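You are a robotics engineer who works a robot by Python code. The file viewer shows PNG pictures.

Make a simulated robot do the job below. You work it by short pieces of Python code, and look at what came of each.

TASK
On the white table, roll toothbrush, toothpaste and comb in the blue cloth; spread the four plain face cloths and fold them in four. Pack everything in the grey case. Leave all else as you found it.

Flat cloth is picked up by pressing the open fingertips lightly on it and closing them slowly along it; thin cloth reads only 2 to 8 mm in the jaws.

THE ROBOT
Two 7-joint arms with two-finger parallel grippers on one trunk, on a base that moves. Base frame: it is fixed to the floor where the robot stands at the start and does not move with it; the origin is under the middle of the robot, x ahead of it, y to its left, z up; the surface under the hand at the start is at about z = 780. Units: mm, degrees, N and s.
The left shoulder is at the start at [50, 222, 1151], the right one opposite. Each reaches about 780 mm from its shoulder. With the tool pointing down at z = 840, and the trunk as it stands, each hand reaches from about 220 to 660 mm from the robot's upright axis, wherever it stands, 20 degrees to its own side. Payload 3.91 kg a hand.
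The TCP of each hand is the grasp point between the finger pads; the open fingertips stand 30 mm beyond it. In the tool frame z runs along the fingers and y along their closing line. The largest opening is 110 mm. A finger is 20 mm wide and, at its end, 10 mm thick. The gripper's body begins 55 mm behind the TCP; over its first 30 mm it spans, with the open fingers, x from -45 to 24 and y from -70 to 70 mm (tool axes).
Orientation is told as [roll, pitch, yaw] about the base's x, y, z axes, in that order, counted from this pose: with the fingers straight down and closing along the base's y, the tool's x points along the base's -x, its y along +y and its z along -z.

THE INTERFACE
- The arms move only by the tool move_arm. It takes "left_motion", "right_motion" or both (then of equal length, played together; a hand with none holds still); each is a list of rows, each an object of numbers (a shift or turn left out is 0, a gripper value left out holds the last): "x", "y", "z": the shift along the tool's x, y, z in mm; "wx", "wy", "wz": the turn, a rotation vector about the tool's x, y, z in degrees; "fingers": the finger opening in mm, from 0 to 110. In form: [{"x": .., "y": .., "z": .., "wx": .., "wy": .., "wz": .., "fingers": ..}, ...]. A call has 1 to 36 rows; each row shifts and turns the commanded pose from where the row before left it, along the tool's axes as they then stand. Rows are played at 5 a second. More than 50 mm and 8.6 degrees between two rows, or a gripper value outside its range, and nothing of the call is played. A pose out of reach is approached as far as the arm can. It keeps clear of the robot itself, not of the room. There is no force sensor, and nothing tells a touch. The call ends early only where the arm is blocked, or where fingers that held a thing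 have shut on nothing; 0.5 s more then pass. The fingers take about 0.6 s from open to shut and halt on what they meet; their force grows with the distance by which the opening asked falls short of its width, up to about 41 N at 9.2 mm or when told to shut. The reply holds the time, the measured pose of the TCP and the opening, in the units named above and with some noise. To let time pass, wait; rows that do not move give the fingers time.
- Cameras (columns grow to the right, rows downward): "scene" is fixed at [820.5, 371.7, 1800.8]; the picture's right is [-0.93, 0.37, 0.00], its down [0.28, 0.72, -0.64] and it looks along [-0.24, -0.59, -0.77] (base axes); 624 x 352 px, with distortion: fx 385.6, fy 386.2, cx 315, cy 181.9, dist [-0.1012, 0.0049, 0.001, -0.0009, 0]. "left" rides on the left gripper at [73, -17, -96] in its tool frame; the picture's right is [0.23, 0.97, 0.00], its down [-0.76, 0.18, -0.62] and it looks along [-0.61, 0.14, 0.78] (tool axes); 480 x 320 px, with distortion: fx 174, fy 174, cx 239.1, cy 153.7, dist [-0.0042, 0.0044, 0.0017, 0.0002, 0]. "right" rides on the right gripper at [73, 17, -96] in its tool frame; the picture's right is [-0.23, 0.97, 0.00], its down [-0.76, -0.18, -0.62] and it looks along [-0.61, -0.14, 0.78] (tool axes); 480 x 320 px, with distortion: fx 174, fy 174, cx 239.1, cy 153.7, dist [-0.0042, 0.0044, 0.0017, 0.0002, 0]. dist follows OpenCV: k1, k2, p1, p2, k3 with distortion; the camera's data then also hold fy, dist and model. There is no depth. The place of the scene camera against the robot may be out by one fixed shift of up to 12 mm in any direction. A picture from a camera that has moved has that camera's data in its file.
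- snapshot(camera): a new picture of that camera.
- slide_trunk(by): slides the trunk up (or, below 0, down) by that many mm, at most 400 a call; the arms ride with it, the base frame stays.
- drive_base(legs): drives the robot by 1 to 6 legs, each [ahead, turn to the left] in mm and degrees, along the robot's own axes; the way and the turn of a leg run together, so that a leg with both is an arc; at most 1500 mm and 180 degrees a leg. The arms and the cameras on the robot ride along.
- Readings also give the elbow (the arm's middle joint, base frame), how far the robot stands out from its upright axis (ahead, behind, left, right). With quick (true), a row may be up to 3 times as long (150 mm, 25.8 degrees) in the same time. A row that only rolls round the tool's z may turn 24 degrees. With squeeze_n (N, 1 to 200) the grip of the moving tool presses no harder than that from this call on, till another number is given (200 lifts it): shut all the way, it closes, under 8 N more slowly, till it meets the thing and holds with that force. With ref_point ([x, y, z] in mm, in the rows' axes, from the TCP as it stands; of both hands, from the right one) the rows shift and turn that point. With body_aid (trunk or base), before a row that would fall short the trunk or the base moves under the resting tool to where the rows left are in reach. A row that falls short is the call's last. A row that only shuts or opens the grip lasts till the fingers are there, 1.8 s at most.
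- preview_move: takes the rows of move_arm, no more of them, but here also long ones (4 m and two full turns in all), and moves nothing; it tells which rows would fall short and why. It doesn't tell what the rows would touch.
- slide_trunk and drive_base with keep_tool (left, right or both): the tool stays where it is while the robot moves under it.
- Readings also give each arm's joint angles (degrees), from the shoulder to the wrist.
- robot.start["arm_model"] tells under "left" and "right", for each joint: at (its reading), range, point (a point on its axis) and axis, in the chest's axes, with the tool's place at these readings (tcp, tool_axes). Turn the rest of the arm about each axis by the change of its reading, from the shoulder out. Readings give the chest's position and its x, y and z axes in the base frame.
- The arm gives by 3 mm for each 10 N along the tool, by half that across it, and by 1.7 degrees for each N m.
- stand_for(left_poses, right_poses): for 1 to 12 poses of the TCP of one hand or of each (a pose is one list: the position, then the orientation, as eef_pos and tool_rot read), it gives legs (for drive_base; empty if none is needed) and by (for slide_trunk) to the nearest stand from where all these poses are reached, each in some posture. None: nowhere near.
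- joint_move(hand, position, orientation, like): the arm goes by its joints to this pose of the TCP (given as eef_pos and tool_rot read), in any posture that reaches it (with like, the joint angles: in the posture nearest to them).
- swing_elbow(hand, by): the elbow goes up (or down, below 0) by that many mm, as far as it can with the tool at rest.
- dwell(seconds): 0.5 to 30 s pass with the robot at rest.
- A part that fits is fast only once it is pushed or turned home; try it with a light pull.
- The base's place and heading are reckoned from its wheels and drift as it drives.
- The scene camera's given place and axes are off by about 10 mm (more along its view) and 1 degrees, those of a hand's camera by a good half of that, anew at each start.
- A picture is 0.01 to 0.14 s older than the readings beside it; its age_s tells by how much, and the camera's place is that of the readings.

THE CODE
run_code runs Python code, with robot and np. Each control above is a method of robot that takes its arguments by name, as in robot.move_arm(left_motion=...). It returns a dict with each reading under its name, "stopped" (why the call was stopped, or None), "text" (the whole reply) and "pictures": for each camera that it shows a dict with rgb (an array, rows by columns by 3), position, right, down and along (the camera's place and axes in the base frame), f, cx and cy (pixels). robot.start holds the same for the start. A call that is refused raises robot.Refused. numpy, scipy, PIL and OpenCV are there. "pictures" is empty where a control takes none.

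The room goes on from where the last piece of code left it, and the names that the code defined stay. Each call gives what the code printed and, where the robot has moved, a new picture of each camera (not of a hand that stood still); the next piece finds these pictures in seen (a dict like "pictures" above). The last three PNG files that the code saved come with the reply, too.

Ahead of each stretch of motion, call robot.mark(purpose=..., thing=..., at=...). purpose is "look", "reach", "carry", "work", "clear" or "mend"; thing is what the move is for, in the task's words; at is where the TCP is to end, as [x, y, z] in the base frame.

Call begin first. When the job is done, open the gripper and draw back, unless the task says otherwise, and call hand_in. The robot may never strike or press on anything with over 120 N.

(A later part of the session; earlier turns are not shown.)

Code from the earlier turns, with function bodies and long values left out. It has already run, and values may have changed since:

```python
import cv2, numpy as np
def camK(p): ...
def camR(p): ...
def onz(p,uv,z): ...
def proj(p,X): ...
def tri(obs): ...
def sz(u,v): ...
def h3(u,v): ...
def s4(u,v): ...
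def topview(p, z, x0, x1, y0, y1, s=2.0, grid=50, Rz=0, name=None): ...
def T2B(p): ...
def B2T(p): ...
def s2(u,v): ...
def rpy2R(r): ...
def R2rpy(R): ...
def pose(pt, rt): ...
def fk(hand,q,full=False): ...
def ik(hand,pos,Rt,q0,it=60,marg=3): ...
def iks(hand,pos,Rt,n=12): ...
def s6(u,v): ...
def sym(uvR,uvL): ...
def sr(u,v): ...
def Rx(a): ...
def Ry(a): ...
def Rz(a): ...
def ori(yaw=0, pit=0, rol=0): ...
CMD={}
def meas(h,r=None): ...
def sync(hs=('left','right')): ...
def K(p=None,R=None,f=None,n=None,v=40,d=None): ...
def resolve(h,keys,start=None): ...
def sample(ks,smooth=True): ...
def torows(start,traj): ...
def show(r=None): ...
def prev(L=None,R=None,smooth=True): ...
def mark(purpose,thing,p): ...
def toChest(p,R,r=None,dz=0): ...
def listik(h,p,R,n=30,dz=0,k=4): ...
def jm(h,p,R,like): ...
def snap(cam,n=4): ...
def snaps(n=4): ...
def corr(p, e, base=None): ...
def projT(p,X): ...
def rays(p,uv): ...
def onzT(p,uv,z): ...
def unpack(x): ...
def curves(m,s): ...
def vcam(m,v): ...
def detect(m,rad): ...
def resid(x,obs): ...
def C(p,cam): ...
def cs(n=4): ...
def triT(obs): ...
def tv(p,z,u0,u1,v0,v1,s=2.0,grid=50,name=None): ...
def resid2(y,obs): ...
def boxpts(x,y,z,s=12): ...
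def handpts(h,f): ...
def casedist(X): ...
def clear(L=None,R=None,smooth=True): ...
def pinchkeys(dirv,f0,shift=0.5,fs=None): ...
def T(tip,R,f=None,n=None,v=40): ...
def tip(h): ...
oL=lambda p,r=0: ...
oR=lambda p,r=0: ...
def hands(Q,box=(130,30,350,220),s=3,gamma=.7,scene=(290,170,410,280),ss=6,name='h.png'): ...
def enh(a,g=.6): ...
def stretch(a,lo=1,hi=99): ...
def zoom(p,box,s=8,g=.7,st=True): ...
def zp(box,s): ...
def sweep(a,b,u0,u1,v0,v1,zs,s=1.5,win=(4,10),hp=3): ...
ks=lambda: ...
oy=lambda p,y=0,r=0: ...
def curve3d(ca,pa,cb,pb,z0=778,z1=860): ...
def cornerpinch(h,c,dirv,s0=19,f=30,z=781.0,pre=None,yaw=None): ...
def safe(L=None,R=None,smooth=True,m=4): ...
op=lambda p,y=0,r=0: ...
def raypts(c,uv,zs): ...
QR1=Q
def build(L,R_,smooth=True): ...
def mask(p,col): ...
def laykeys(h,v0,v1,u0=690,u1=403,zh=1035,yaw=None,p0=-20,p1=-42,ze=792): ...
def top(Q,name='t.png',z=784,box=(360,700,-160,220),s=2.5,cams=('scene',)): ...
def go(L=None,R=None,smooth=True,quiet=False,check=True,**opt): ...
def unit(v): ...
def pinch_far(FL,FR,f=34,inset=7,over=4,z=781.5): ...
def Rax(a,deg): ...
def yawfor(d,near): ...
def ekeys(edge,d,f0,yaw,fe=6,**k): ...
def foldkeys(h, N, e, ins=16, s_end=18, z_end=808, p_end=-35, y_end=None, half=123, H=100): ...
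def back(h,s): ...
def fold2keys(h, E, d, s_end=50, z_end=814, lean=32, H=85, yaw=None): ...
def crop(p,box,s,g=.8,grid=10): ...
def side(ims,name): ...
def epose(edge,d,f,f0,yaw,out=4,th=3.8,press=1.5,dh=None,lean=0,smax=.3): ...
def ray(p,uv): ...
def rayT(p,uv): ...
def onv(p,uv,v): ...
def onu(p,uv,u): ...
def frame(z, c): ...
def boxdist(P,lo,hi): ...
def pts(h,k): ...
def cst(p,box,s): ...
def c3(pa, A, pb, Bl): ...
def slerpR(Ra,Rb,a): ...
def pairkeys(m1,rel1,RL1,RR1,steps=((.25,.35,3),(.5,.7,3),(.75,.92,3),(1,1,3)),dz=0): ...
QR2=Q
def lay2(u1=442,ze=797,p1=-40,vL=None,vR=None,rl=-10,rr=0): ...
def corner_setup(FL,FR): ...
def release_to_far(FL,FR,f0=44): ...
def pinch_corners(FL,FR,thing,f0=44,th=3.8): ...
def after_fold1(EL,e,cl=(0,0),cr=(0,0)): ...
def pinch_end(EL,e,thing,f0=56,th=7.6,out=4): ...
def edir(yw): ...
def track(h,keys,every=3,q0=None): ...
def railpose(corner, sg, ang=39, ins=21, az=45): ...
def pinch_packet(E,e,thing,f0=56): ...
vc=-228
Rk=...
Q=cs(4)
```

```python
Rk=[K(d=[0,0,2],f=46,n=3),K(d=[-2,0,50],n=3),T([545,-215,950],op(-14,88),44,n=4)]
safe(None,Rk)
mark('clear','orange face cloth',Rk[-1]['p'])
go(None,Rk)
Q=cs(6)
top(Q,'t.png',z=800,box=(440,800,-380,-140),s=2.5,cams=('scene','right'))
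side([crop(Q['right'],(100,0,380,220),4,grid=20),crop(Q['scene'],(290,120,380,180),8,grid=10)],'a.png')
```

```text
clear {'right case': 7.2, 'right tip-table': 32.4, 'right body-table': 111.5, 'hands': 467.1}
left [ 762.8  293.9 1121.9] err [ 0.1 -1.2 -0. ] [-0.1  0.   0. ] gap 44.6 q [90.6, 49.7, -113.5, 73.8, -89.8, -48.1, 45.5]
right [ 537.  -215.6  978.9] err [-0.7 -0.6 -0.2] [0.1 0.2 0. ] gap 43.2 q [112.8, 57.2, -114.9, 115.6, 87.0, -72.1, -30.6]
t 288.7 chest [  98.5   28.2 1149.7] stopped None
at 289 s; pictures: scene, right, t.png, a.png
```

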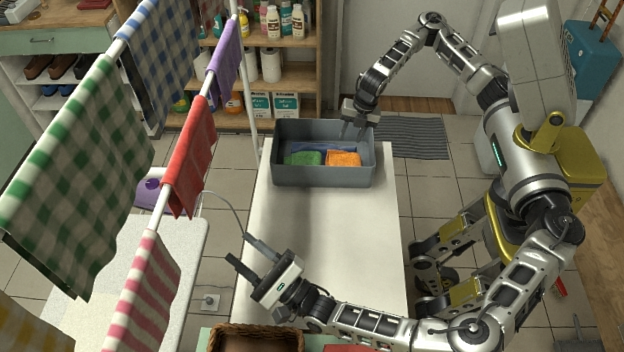

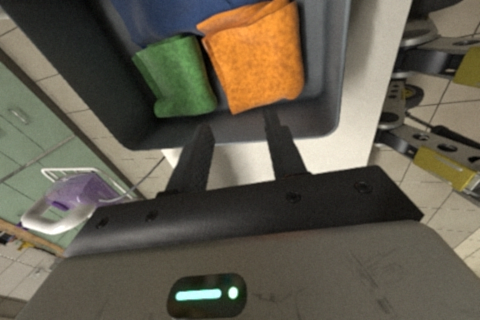

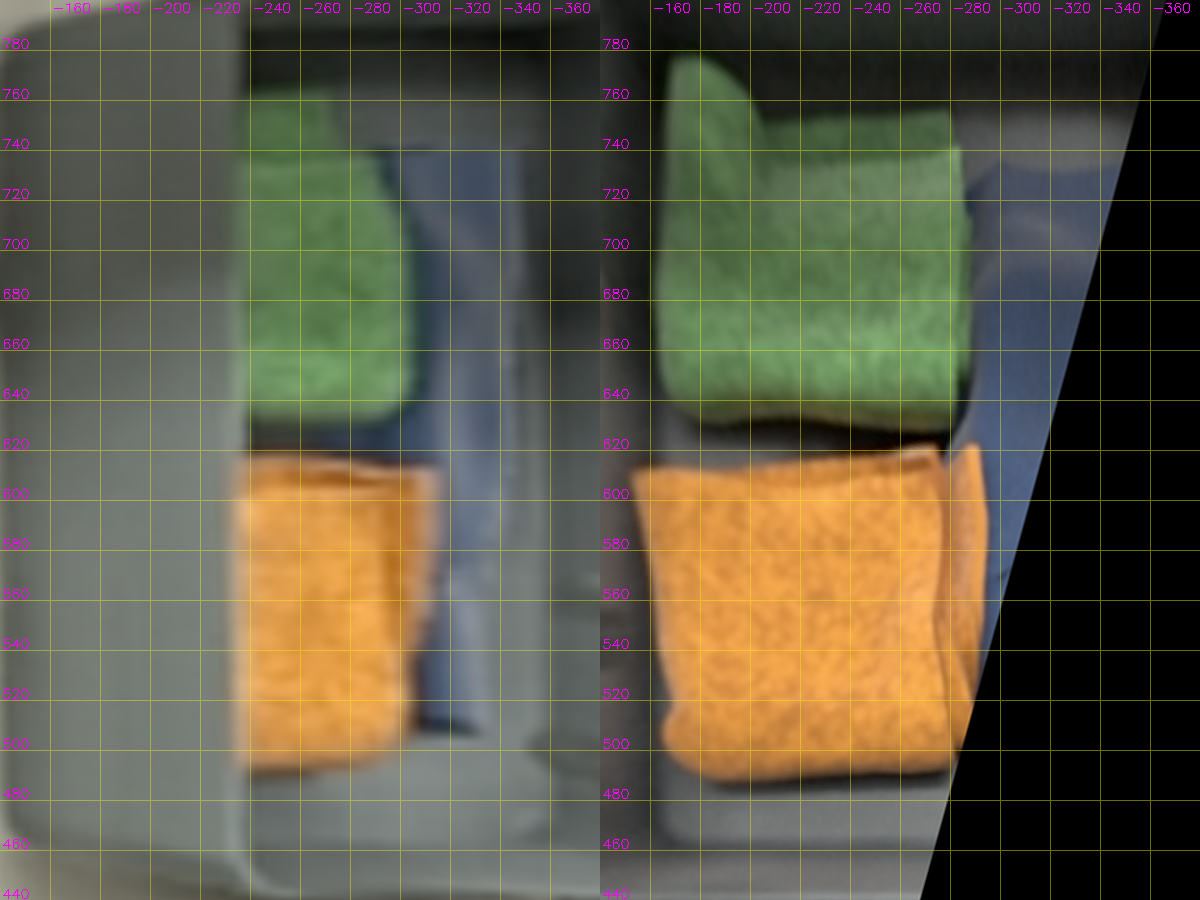

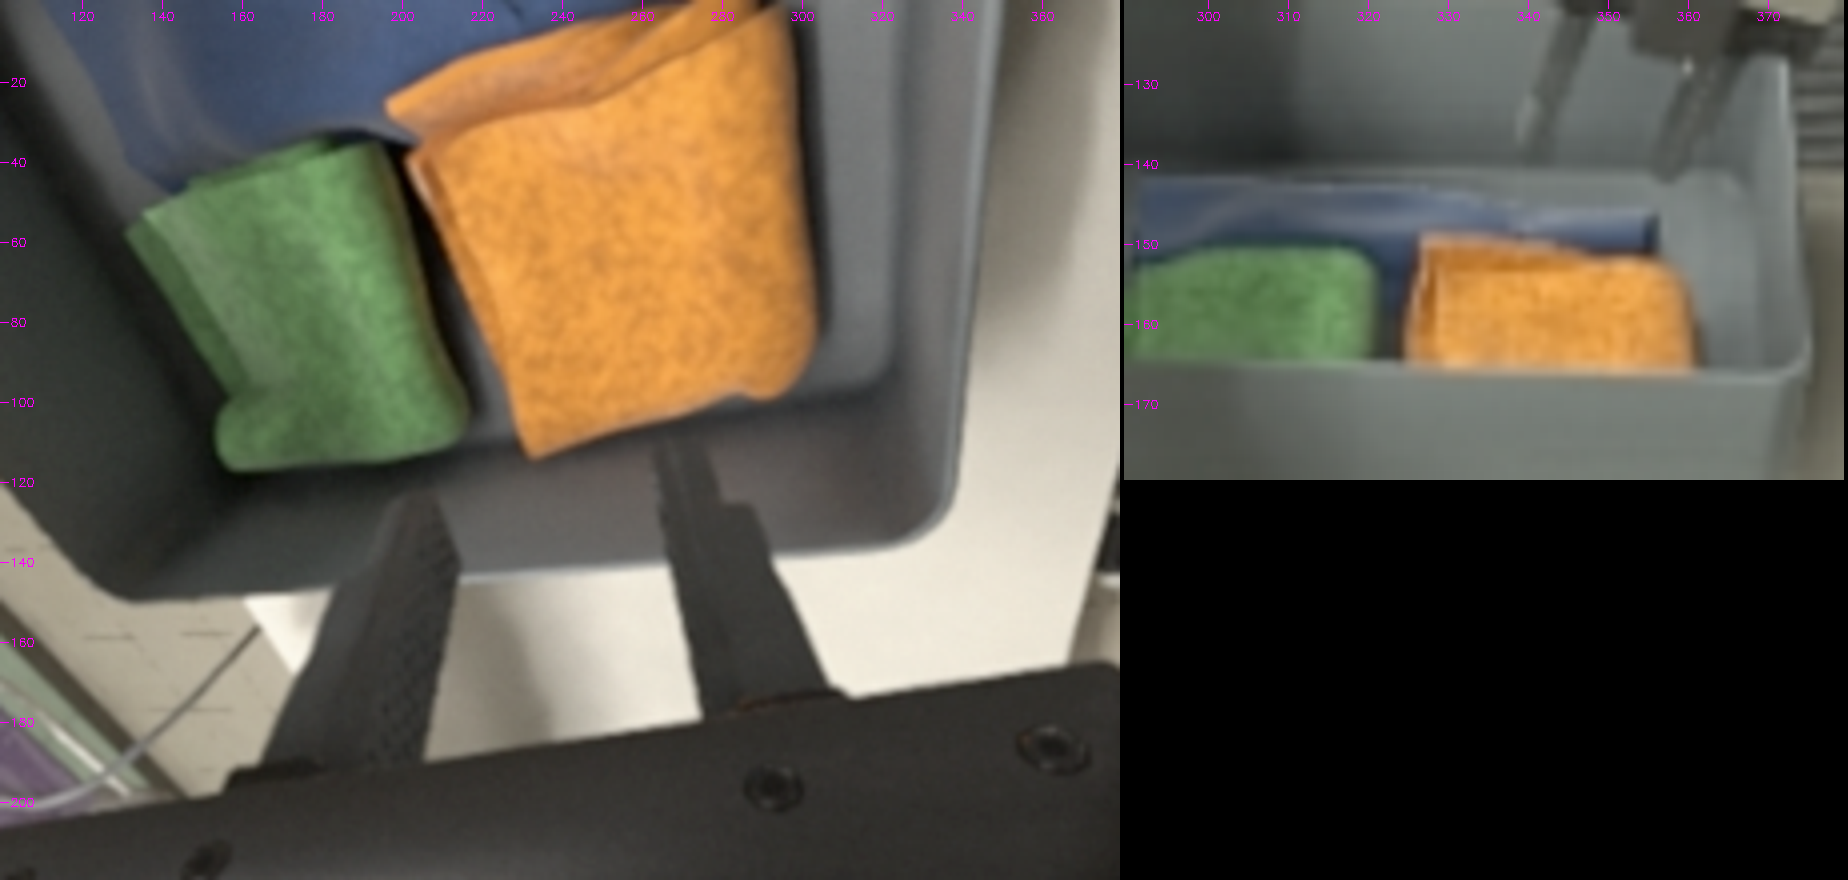

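```python
Q=cs(6);S=Q['scene'];Lr=Q['left']
side([crop(Lr,(195,55,290,160),9,g=.6),crop(S,(165,120,230,230),8)],'a.png')
print(triT([(S,(190.3,220)),(QR1['left'],(404,168)),(Lr,(224,82.5))]))
print(triT([(S,(176,219)),(QR1['left'],(398.5,167.5)),(Lr,(210,80))]))
print(projT(Lr,[[871,11,1163]]))
PR,RRg=railpose([871,11,1163],-1,ang=41)
appR=[T([610,-150,1020],op(-45,80,10),44,n=5),T(PR-RRg[:,2]*110,RRg,44,n=8)]
hangR=[T([790,15,1150],slerpR(RRg,op(-25,90,12),.3),n=4),T([715,-10,1100],slerpR(RRg,op(-25,90,12),.75),n=5),T([700,-26,1050],op(-25,90,12),n=4)]
track('right',appR+[T(PR,RRg,44,n=4)]+hangR,2)
prev(None,appR+[T(PR,RRg,44,n=4)])
```

```text
(array([ 875.2,  249.5, 1168.9]), [1.9, 0.5, 2.0])
(array([ 906.3,  244.8, 1163. ]), [1.4, 1.0, 1.1])
[[269.80654833 157.37917056]]
2 [566, -190, 978] [114, 58, -113, 121, 78, -66, -18] 0.0
4 [593, -164, 1006] [113, 57, -111, 124, 65, -61, -4] 0.0
6 [620, -143, 1028] [111, 53, -111, 125, 47, -61, 7] 0.0
8 [646, -127, 1044] [109, 48, -113, 125, 29, -63, 9] 0.0
10 [675, -108, 1061] [106, 44, -116, 121, 11, -65, 9] 0.0
12 [705, -88, 1077] [103, 39, -118, 114, -7, -64, 9] 0.0
14 [735, -68, 1094] [100, 34, -120, 103, -25, -62, 10] 0.0
16 [762, -47, 1110] [97, 29, -122, 90, -42, -59, 15] 0.0
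18 [787, -26, 1126] [95, 22, -124, 73, -60, -58, 23] 0.0
20 [836, 5, 1155] [94, 11, -123, 53, -61, -51, 32] 0.0
22 [869, 25, 1177] [91, 1, -125, 32, -66, -44, 45] 0.0
24 [847, 22, 1169] [97, 12, -114, 60, -41, -40, 17] 0.0
26 [800, 16, 1154] [103, 18, -113, 82, -10, -47, -2] 0.0
28 [769, 10, 1139] [108, 20, -112, 91, 15, -52, -9] 0.0
30 [742, 2, 1124] [113, 21, -110, 95, 37, -55, -13] 0.0
32 [721, -7, 1108] [115, 22, -107, 93, 57, -58, -18] 0.0
34 [711, -14, 1088] [113, 22, -104, 87, 74, -61, -24] 0.0
36 [703, -22, 1063] [110, 22, -101, 80, 87, -64, -29] 0.0
37 [700, -26, 1050] [108, 21, -100, 76, 93, -67, -32] 0.0
rows 22 max step 27.2
every row is in reach
at 289 s; pictures: scene, a.png
```

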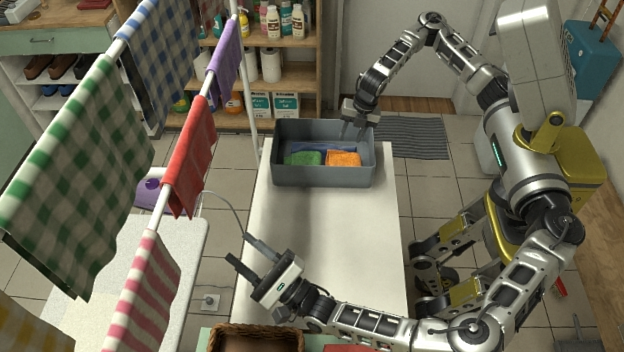

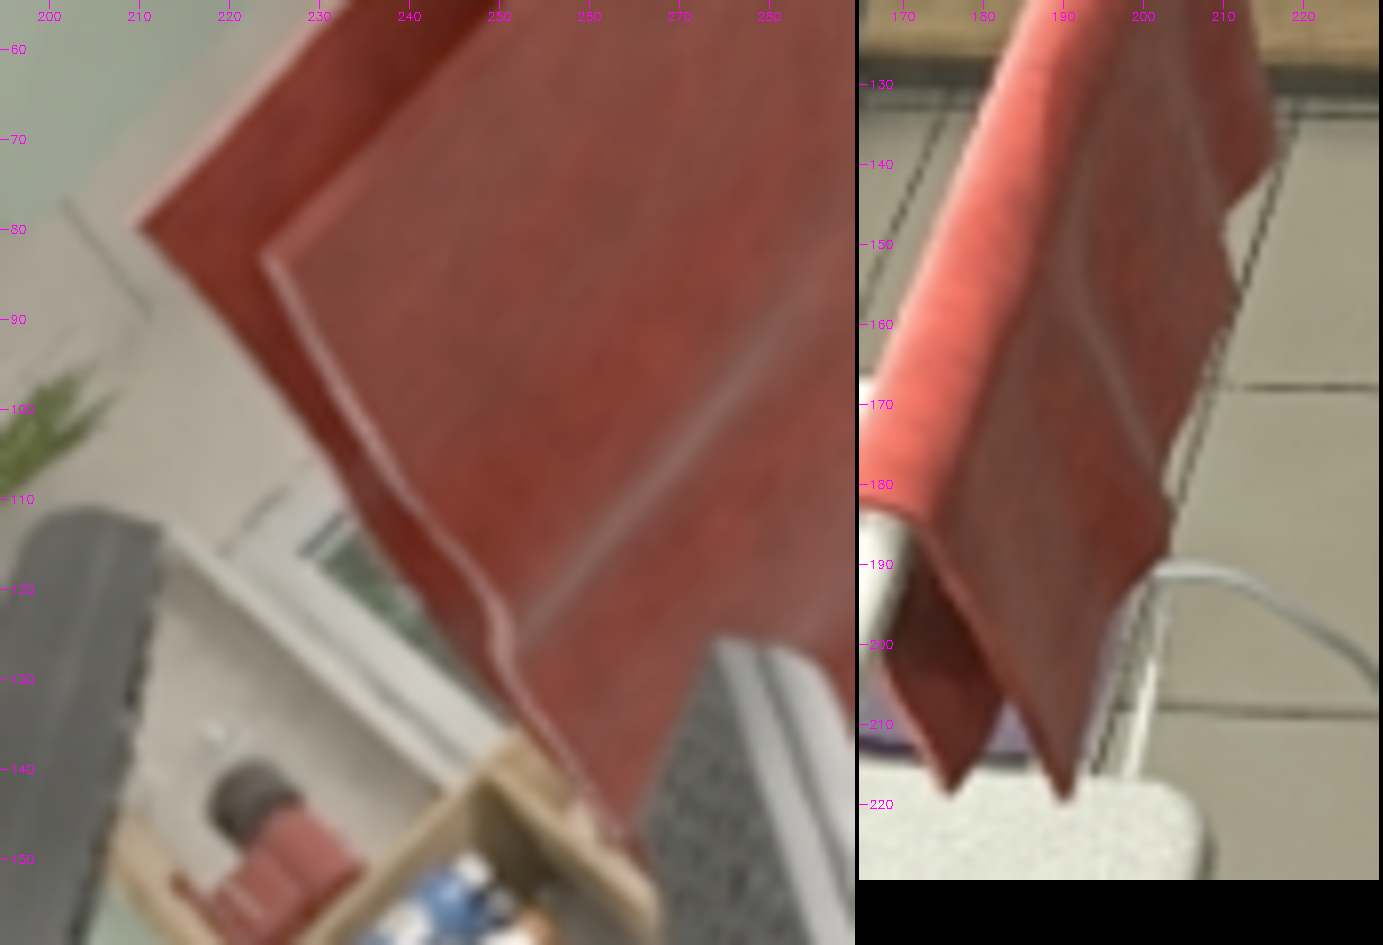

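```python
sync()
PL,RLg=railpose([875,249.5,1169],1,ang=40);PR,RRg=railpose([872,11,1163],-1,ang=41)
Rk=[T([610,-150,1020],op(-45,80,10),44,n=5),T(PR-RRg[:,2]*120,RRg,44,n=8),T(PR-RRg[:,2]*55,RRg,44,n=3)]
Lk=[K(n=13),T(PL-RLg[:,2]*55,RLg,44,n=3)]
safe(Lk,Rk)
mark('reach','red face cloth',T(PR,RRg)['p'])
go(Lk,Rk)
Q=cs(6)
print(projT(Q['left'],[[875,249.5,1169]]),projT(Q['right'],[[872,11,1163]]))
side([crop(Q['left'],(170,40,310,170),6,g=.6),crop(Q['right'],(170,40,310,170),6,g=.6)],'a.png')
```

```text
clear {'left case': 458.6, 'left tip-table': 290.2, 'left body-table': 191.0, 'right case': 64.0, 'right tip-table': 172.9, 'right body-table': 172.3, 'hands': 210.9}
left [ 810.4  273.  1145.4] err [ 0.5 -0.3  0.2] [ 0.1 -0.   0. ] gap 44.6 q [90.9, 38.4, -113.4, 56.8, -93.7, -47.6, 55.8]
right [ 808.9  -13.7 1138.7] err [ 1.1 -0.1  0.3] [ 0.1 -0.2  0. ] gap 43.2 q [92.5, 13.4, -120.1, 55.5, -63.8, -50.6, 30.4]
t 293.4 chest [  98.5   28.3 1150.7] stopped None
[[224.26358433 104.48611383]] [[253.24849618 103.17378141]]
at 293 s; pictures: scene, right, left, a.png
```

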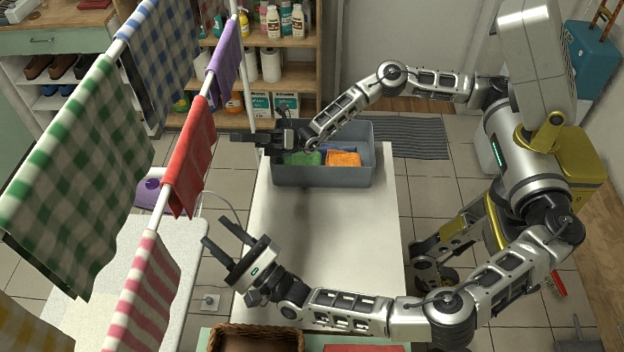

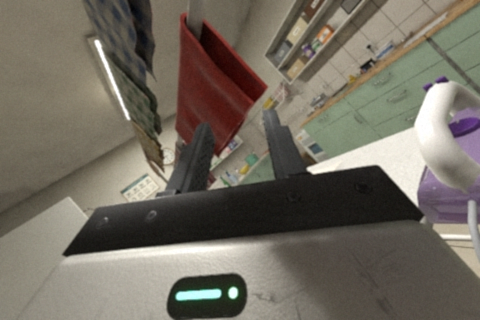

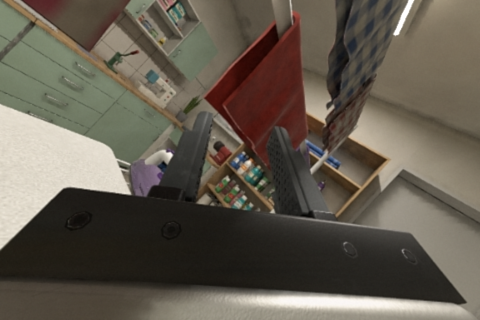

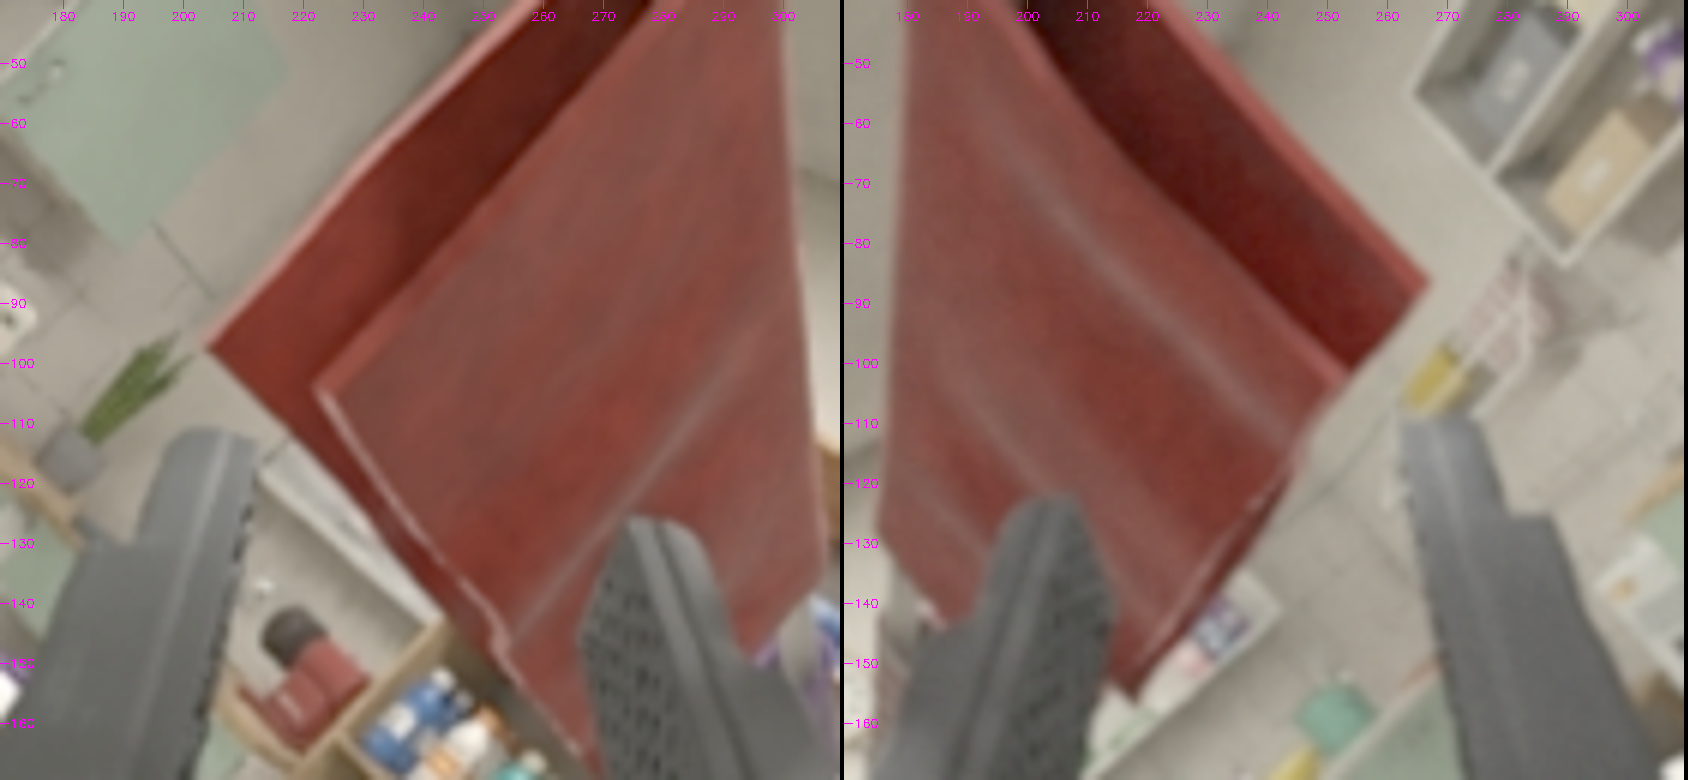

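```python
CL,e1=triT([(S,(190.3,220)),(Lr,(224,82.5)),(Q['left'],(222,104))]);CR,e2=triT([(S,(217,138)),(QR2['right'],(34,229)),(Q['right'],(253.5,102))])
FRf,_=triT([(QR2['right'],(12,224.5)),(Q['right'],(267,86.5))]);FLf,_=triT([(S,(176,219)),(Q['left'],(204,97.5))])
print(CL,e1,CR,e2,FLf,FRf)
PL,RLg=railpose(CL,1,ang=40);PR,RRg=railpose(CR,-1,ang=41)
for P_,R_,C_ in((PL,RLg,CL),(PR,RRg,CR)): print(((C_-P_)@R_).round(1))
Lk=[T(PL,RLg,44,n=5)];Rk=[T(PR,RRg,44,n=5)]
go(Lk,Rk)
Q=cs(3)
side([crop(Q['left'],(170,60,310,190),6,g=.6),crop(Q['right'],(170,60,310,190),6,g=.6)],'a.png')
```

```text
[ 875.8  249.6 1168.2] [2.5, 1.4, 1.2] [ 871.4   10.3 1163. ] [1.7, 0.8, 1.0] [ 906.9  244.1 1162.9] [ 896.5    4.9 1167.4]
[ -0.  -16.1 -13.5]
[ -0.   15.8 -13.8]
left [ 852.5  247.5 1168.6] err [-0.3 -0.9 -0.8] [ 0.1 -0.  -0.2] gap 44.6 q [90.6, 25.9, -114.5, 37.4, -97.1, -46.0, 67.1]
right [ 850.    10.4 1163.9] err [ 1.2 -0.9 -0. ] [-0.  -0.2 -0.1] gap 43.2 q [89.9, -0.1, -121.7, 28.8, -70.5, -43.1, 46.6]
t 294.9 chest [  98.4   28.3 1150.7] stopped None
at 295 s; pictures: scene, right, left, a.png
```

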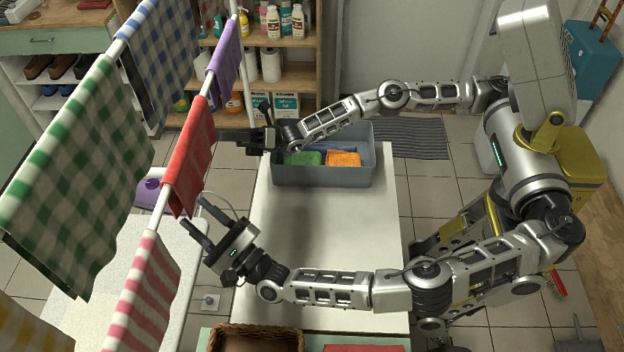

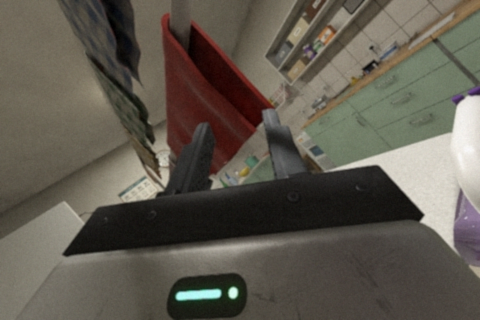

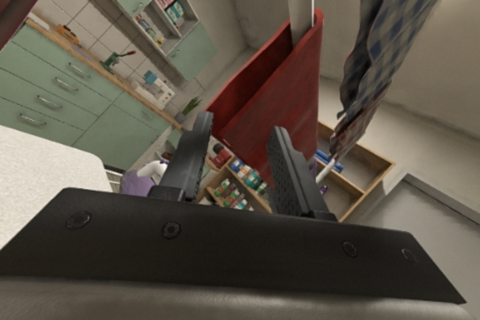

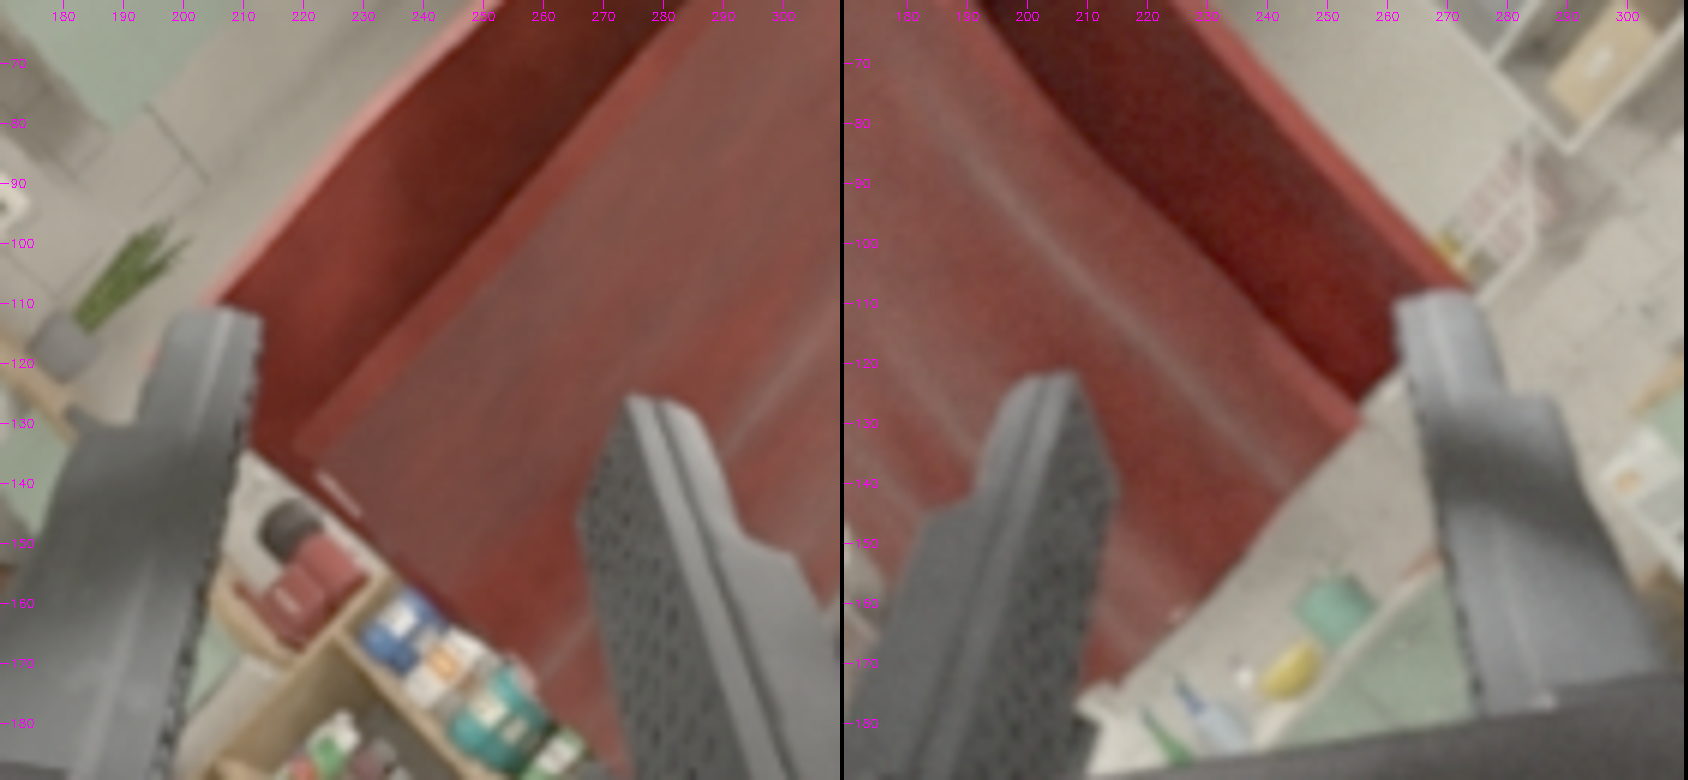

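```python
mark('work','red face cloth',CMD['right'][0])
def closekeys(h,fs=(36,28,20,13),adv=3):
    z=CMD[h][1][:,2];return [K(d=z*adv/len(fs),f=f,n=1) for f in fs]+[K(f=0,n=1),K(n=2)]
go(closekeys('left'),closekeys('right'),smooth=False)
Q=cs(3)
side([crop(Q['left'],(170,60,310,190),6,g=.6),crop(Q['right'],(170,60,310,190),6,g=.6)],'a.png')
```

```text
left [ 855.2  247.  1170.6] err [ 0.1 -0.  -0.2] [ 0.2  0.1 -0.1] gap 2.9 q [90.6, 25.0, -114.7, 35.8, -97.5, -45.9, 68.2]
right [ 852.2   12.1 1165.8] err [ 1.2 -0.5  0.5] [ 0.  -0.  -0.1] gap 2.5 q [89.6, -1.2, -121.9, 26.7, -71.1, -42.4, 48.1]
t 297.9 chest [  98.5   28.3 1150.7] stopped None
at 298 s; pictures: scene, right, left, a.png
```

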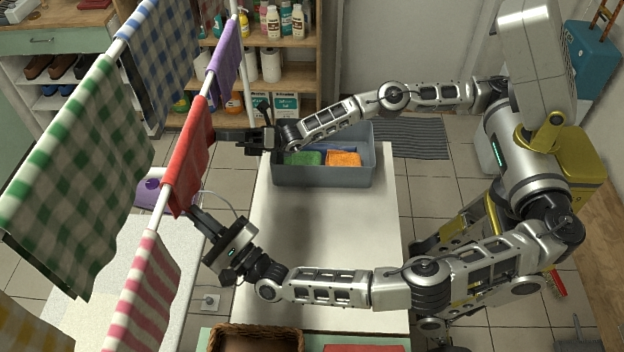

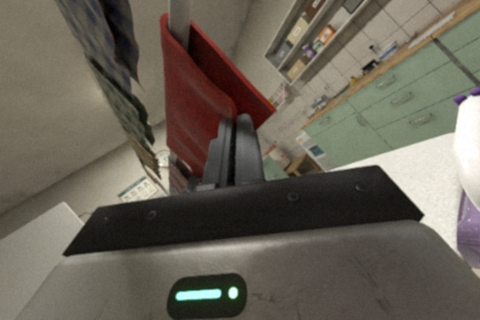

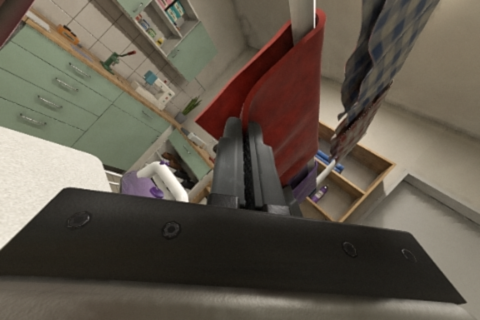

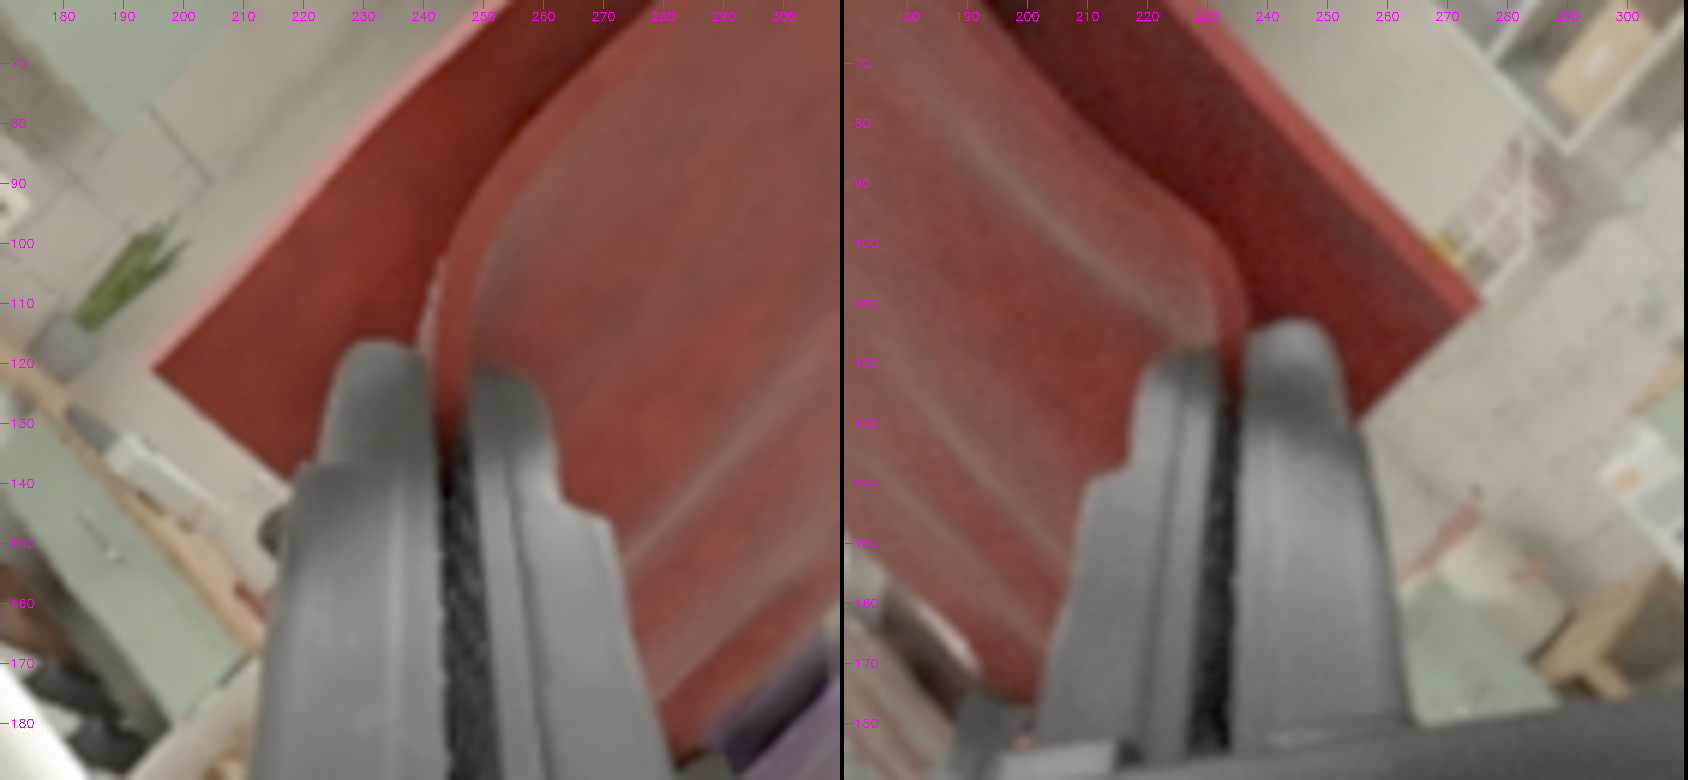

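```python
for z in(1400,1450,1500,1550):
    P_=np.array([onzT(S,[uv],z)[0] for uv in((161,130),(199,52),(88,300),(154,152))]);print(z,P_.round().tolist(),projT(Lr,P_[:2]).round().tolist())
side([crop(Lr,(300,0,400,160),6,g=.6),crop(S,(0,0,210,320),3,grid=20)],'a.png')
```

```text
1400 [[863.0, 239.0, 1400.0], [856.0, 24.0, 1400.0], [867.0, 509.0, 1400.0], [859.0, 285.0, 1400.0]] [[372.0, -45.0], [348.0, 84.0]]
1450 [[830.0, 291.0, 1450.0], [825.0, 104.0, 1450.0], [834.0, 527.0, 1450.0], [827.0, 332.0, 1450.0]] [[490.0, -200.0], [392.0, 39.0]]
1500 [[798.0, 344.0, 1500.0], [793.0, 184.0, 1500.0], [801.0, 546.0, 1500.0], [795.0, 379.0, 1500.0]] [[1580.0, -1653.0], [477.0, -47.0]]
1550 [[766.0, 397.0, 1550.0], [762.0, 264.0, 1550.0], [769.0, 564.0, 1550.0], [764.0, 426.0, 1550.0]] [[1586584.0, -2075756.0], [830.0, -392.0]]
at 298 s; pictures: a.png
```

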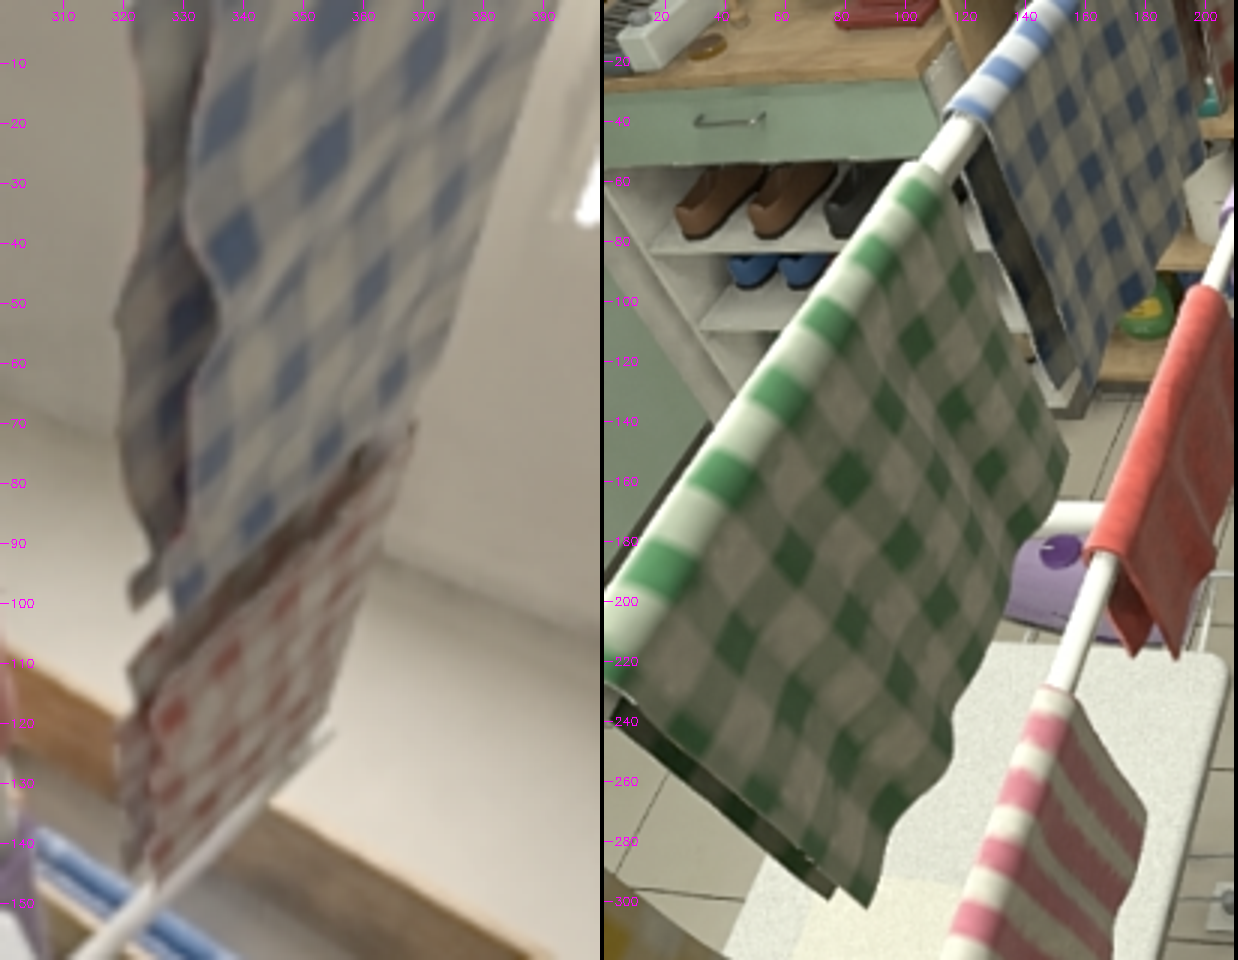

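```python
RhL=op(-22,-90,-14);RhR=op(-22,90,14)
def pull(h,Rg,Rh,v0,v1):
    return [T([815,v0+(v1-v0)*.15,1178],slerpR(Rg,Rh,.2),n=4),T([745,v0+(v1-v0)*.35,1185],slerpR(Rg,Rh,.48),n=5),T([690,v0+(v1-v0)*.6,1165],slerpR(Rg,Rh,.74),n=5),T([698,v1,1060],Rh,n=6),K(n=2)]
Lk=pull('left',RLg,RhL,235,196);Rk=pull('right',RRg,RhR,25,-16)
safe(Lk,Rk);prev(Lk,Rk)
mark('carry','red face cloth',Lk[-2]['p'])
go(Lk,Rk)
Q=cs(3)
side([crop(Q['left'],(100,0,400,220),3,g=.7,grid=20),crop(Q['right'],(100,0,400,220),3,g=.7,grid=20)],'a.png')
side([crop(Q['scene'],(140,60,400,320),4,grid=20)],'b.png')
```

```text
clear {'left case': 377.3, 'left tip-table': 273.4, 'left body-table': 248.1, 'right case': 151.3, 'right tip-table': 273.4, 'right body-table': 241.4, 'hands': 142.9}
rows 22 max step 23.9
every row is in reach
left [ 686.   203.1 1086.1] err [-0.7  0.4 -0.9] [ 0.1 -0.1 -0.3] gap 2.9 q [120.2, 35.2, -118.5, 79.2, 112.6, -59.9, -49.3]
right [ 687.5  -21.9 1087.1] err [0.8 0.9 0.1] [-0.2 -0.1 -0. ] gap 2.5 q [109.1, 18.9, -100.6, 71.4, 99.0, -67.8, -34.8]
t 302.5 chest [  98.3   28.4 1151.1] stopped None
at 303 s; pictures: scene, right, left, a.png, b.png
```

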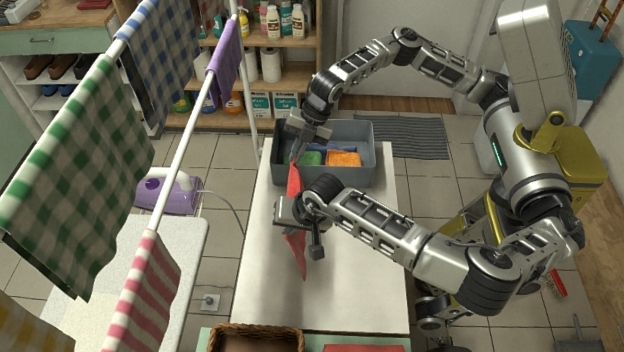

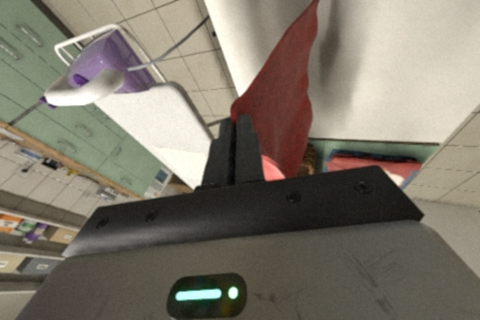

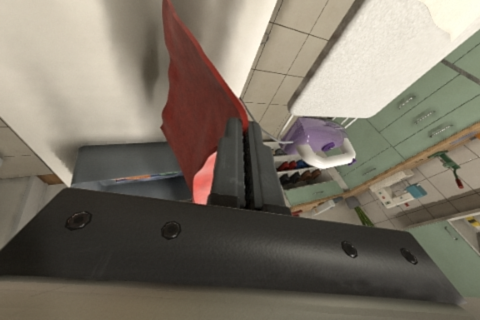

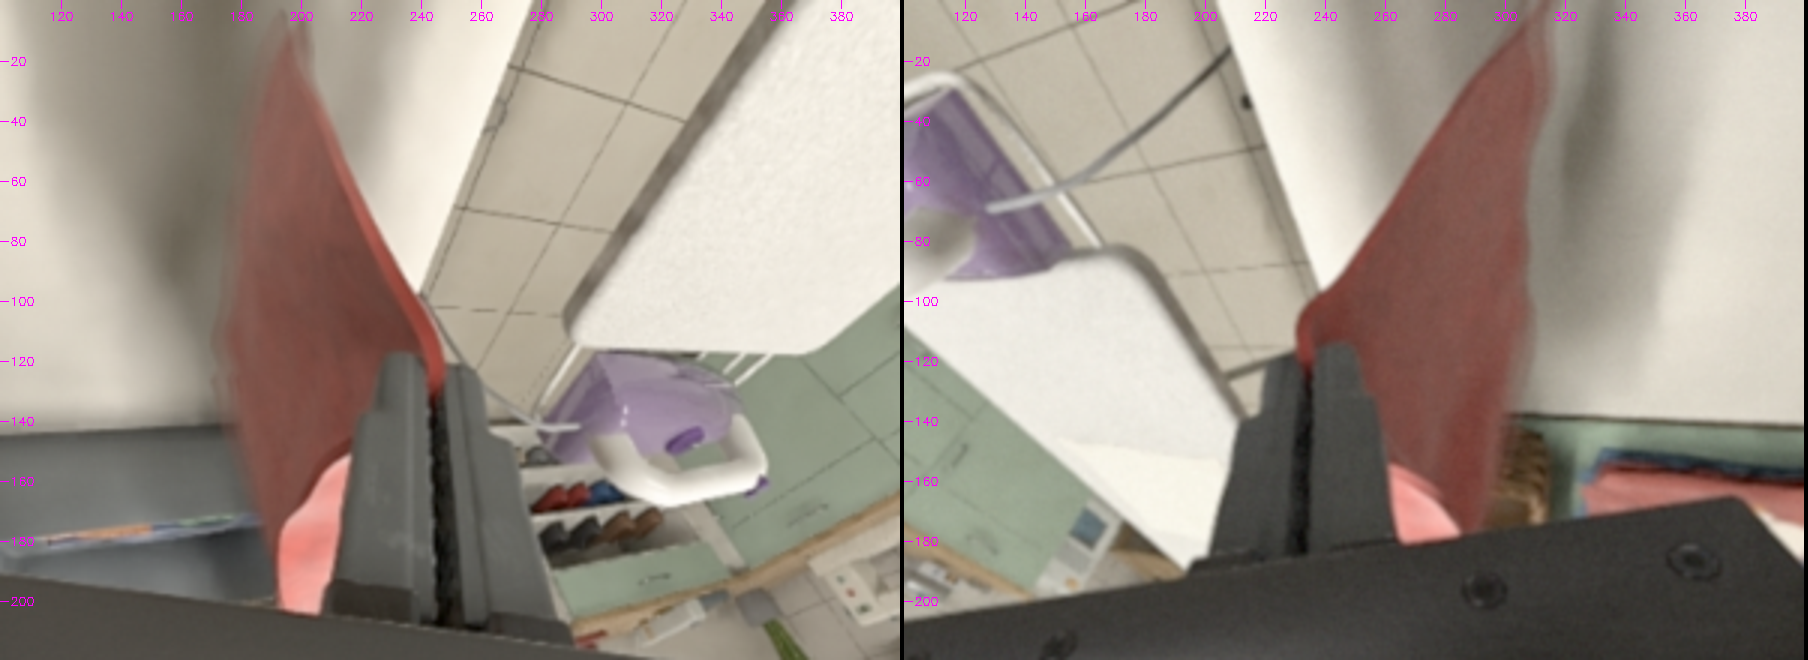

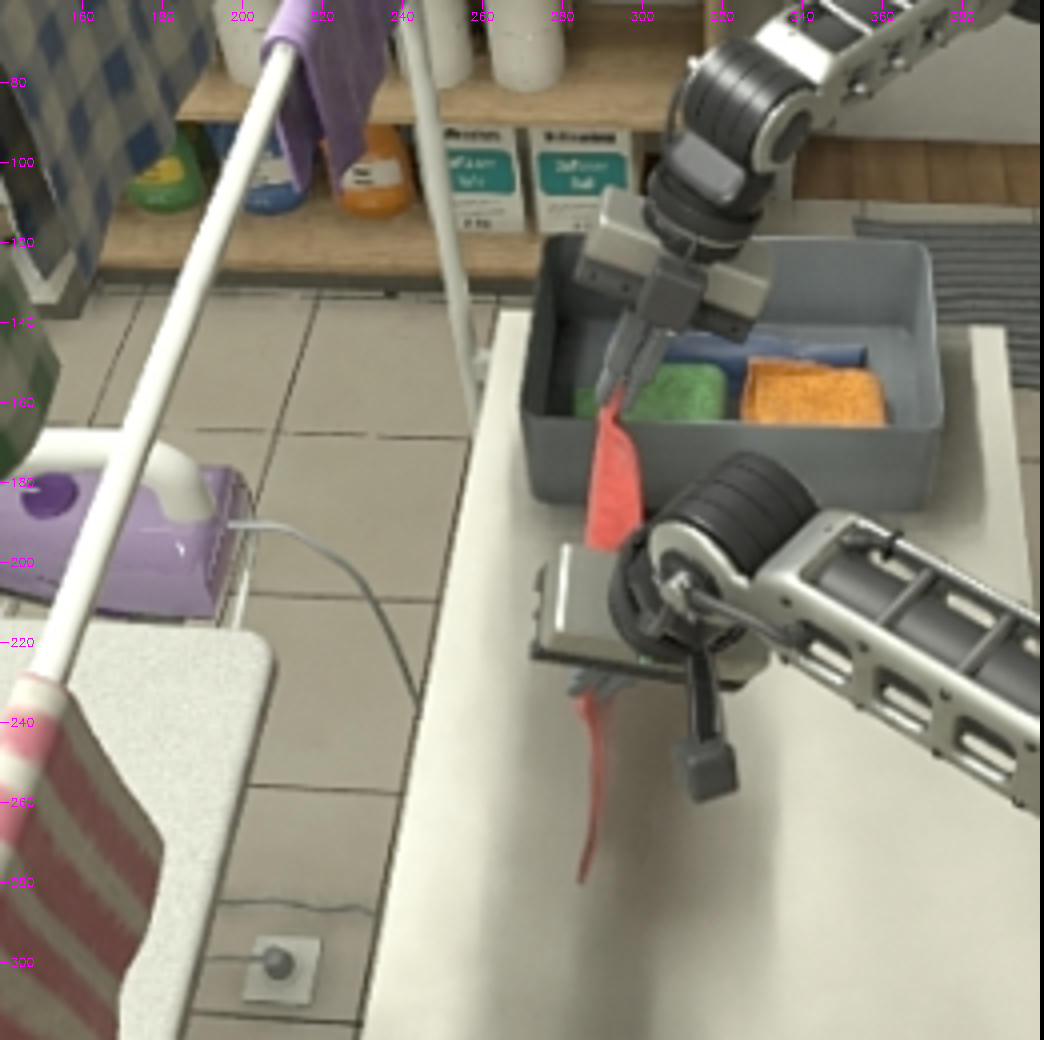

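```python
def lay2(u1=446,ze=797,p1=-40,vL=None,vR=None,rl=-10,rr=10):
    out={}
    for h,y,r,v1 in(('left',-90,rl,vL),('right',90,rr,vR)):
        t0=tip(h);D=t0[0]-u1;zt=1014;H=zt-ze;v1=t0[1] if v1 is None else v1;R1=op(p1,y,r)
        out[h]=[T([t0[0]-D*a,t0[1]+(v1-t0[1])*a,zt-H*b],slerpR(CMD[h][1],R1,a),n=nn) for a,b,nn in ((.03,0,3),(.13,.15,2),(.36,.42,3),(.62,.72,3),(.85,.93,3),(1,1,3))]
    return out['left'],out['right']
Lk,Rk=lay2(vL=199,vR=-14)
safe(Lk,Rk);prev(Lk,Rk)
mark('work','red face cloth',Lk[-1]['p'])
go(Lk,Rk)
Q=cs(3)
top(Q,'t.png',z=784,box=(380,720,-80,250),s=1.6,cams=('scene','left','right'))
```

```text
clear {'left case': 318.5, 'left tip-table': 8.0, 'left body-table': 58.4, 'right case': 38.1, 'right tip-table': 8.0, 'right body-table': 58.4, 'hands': 142.5}
rows 17 max step 32.8
every row is in reach
left [426.6 203.8 818.2] err [-0.1  0.8 -1.4] [-0.   0.  -0.1] gap 2.9 q [70.1, 57.8, -123.7, 138.6, -2.2, -69.1, 24.6]
right [429.  -16.9 819. ] err [ 2.3  1.1 -0.6] [0.  0.1 0. ] gap 2.5 q [79.5, 18.1, -127.2, 128.6, 16.1, -84.4, 44.6]
t 309.8 chest [  98.5   28.3 1150.5] stopped None
at 310 s; pictures: scene, right, left, t.png
```

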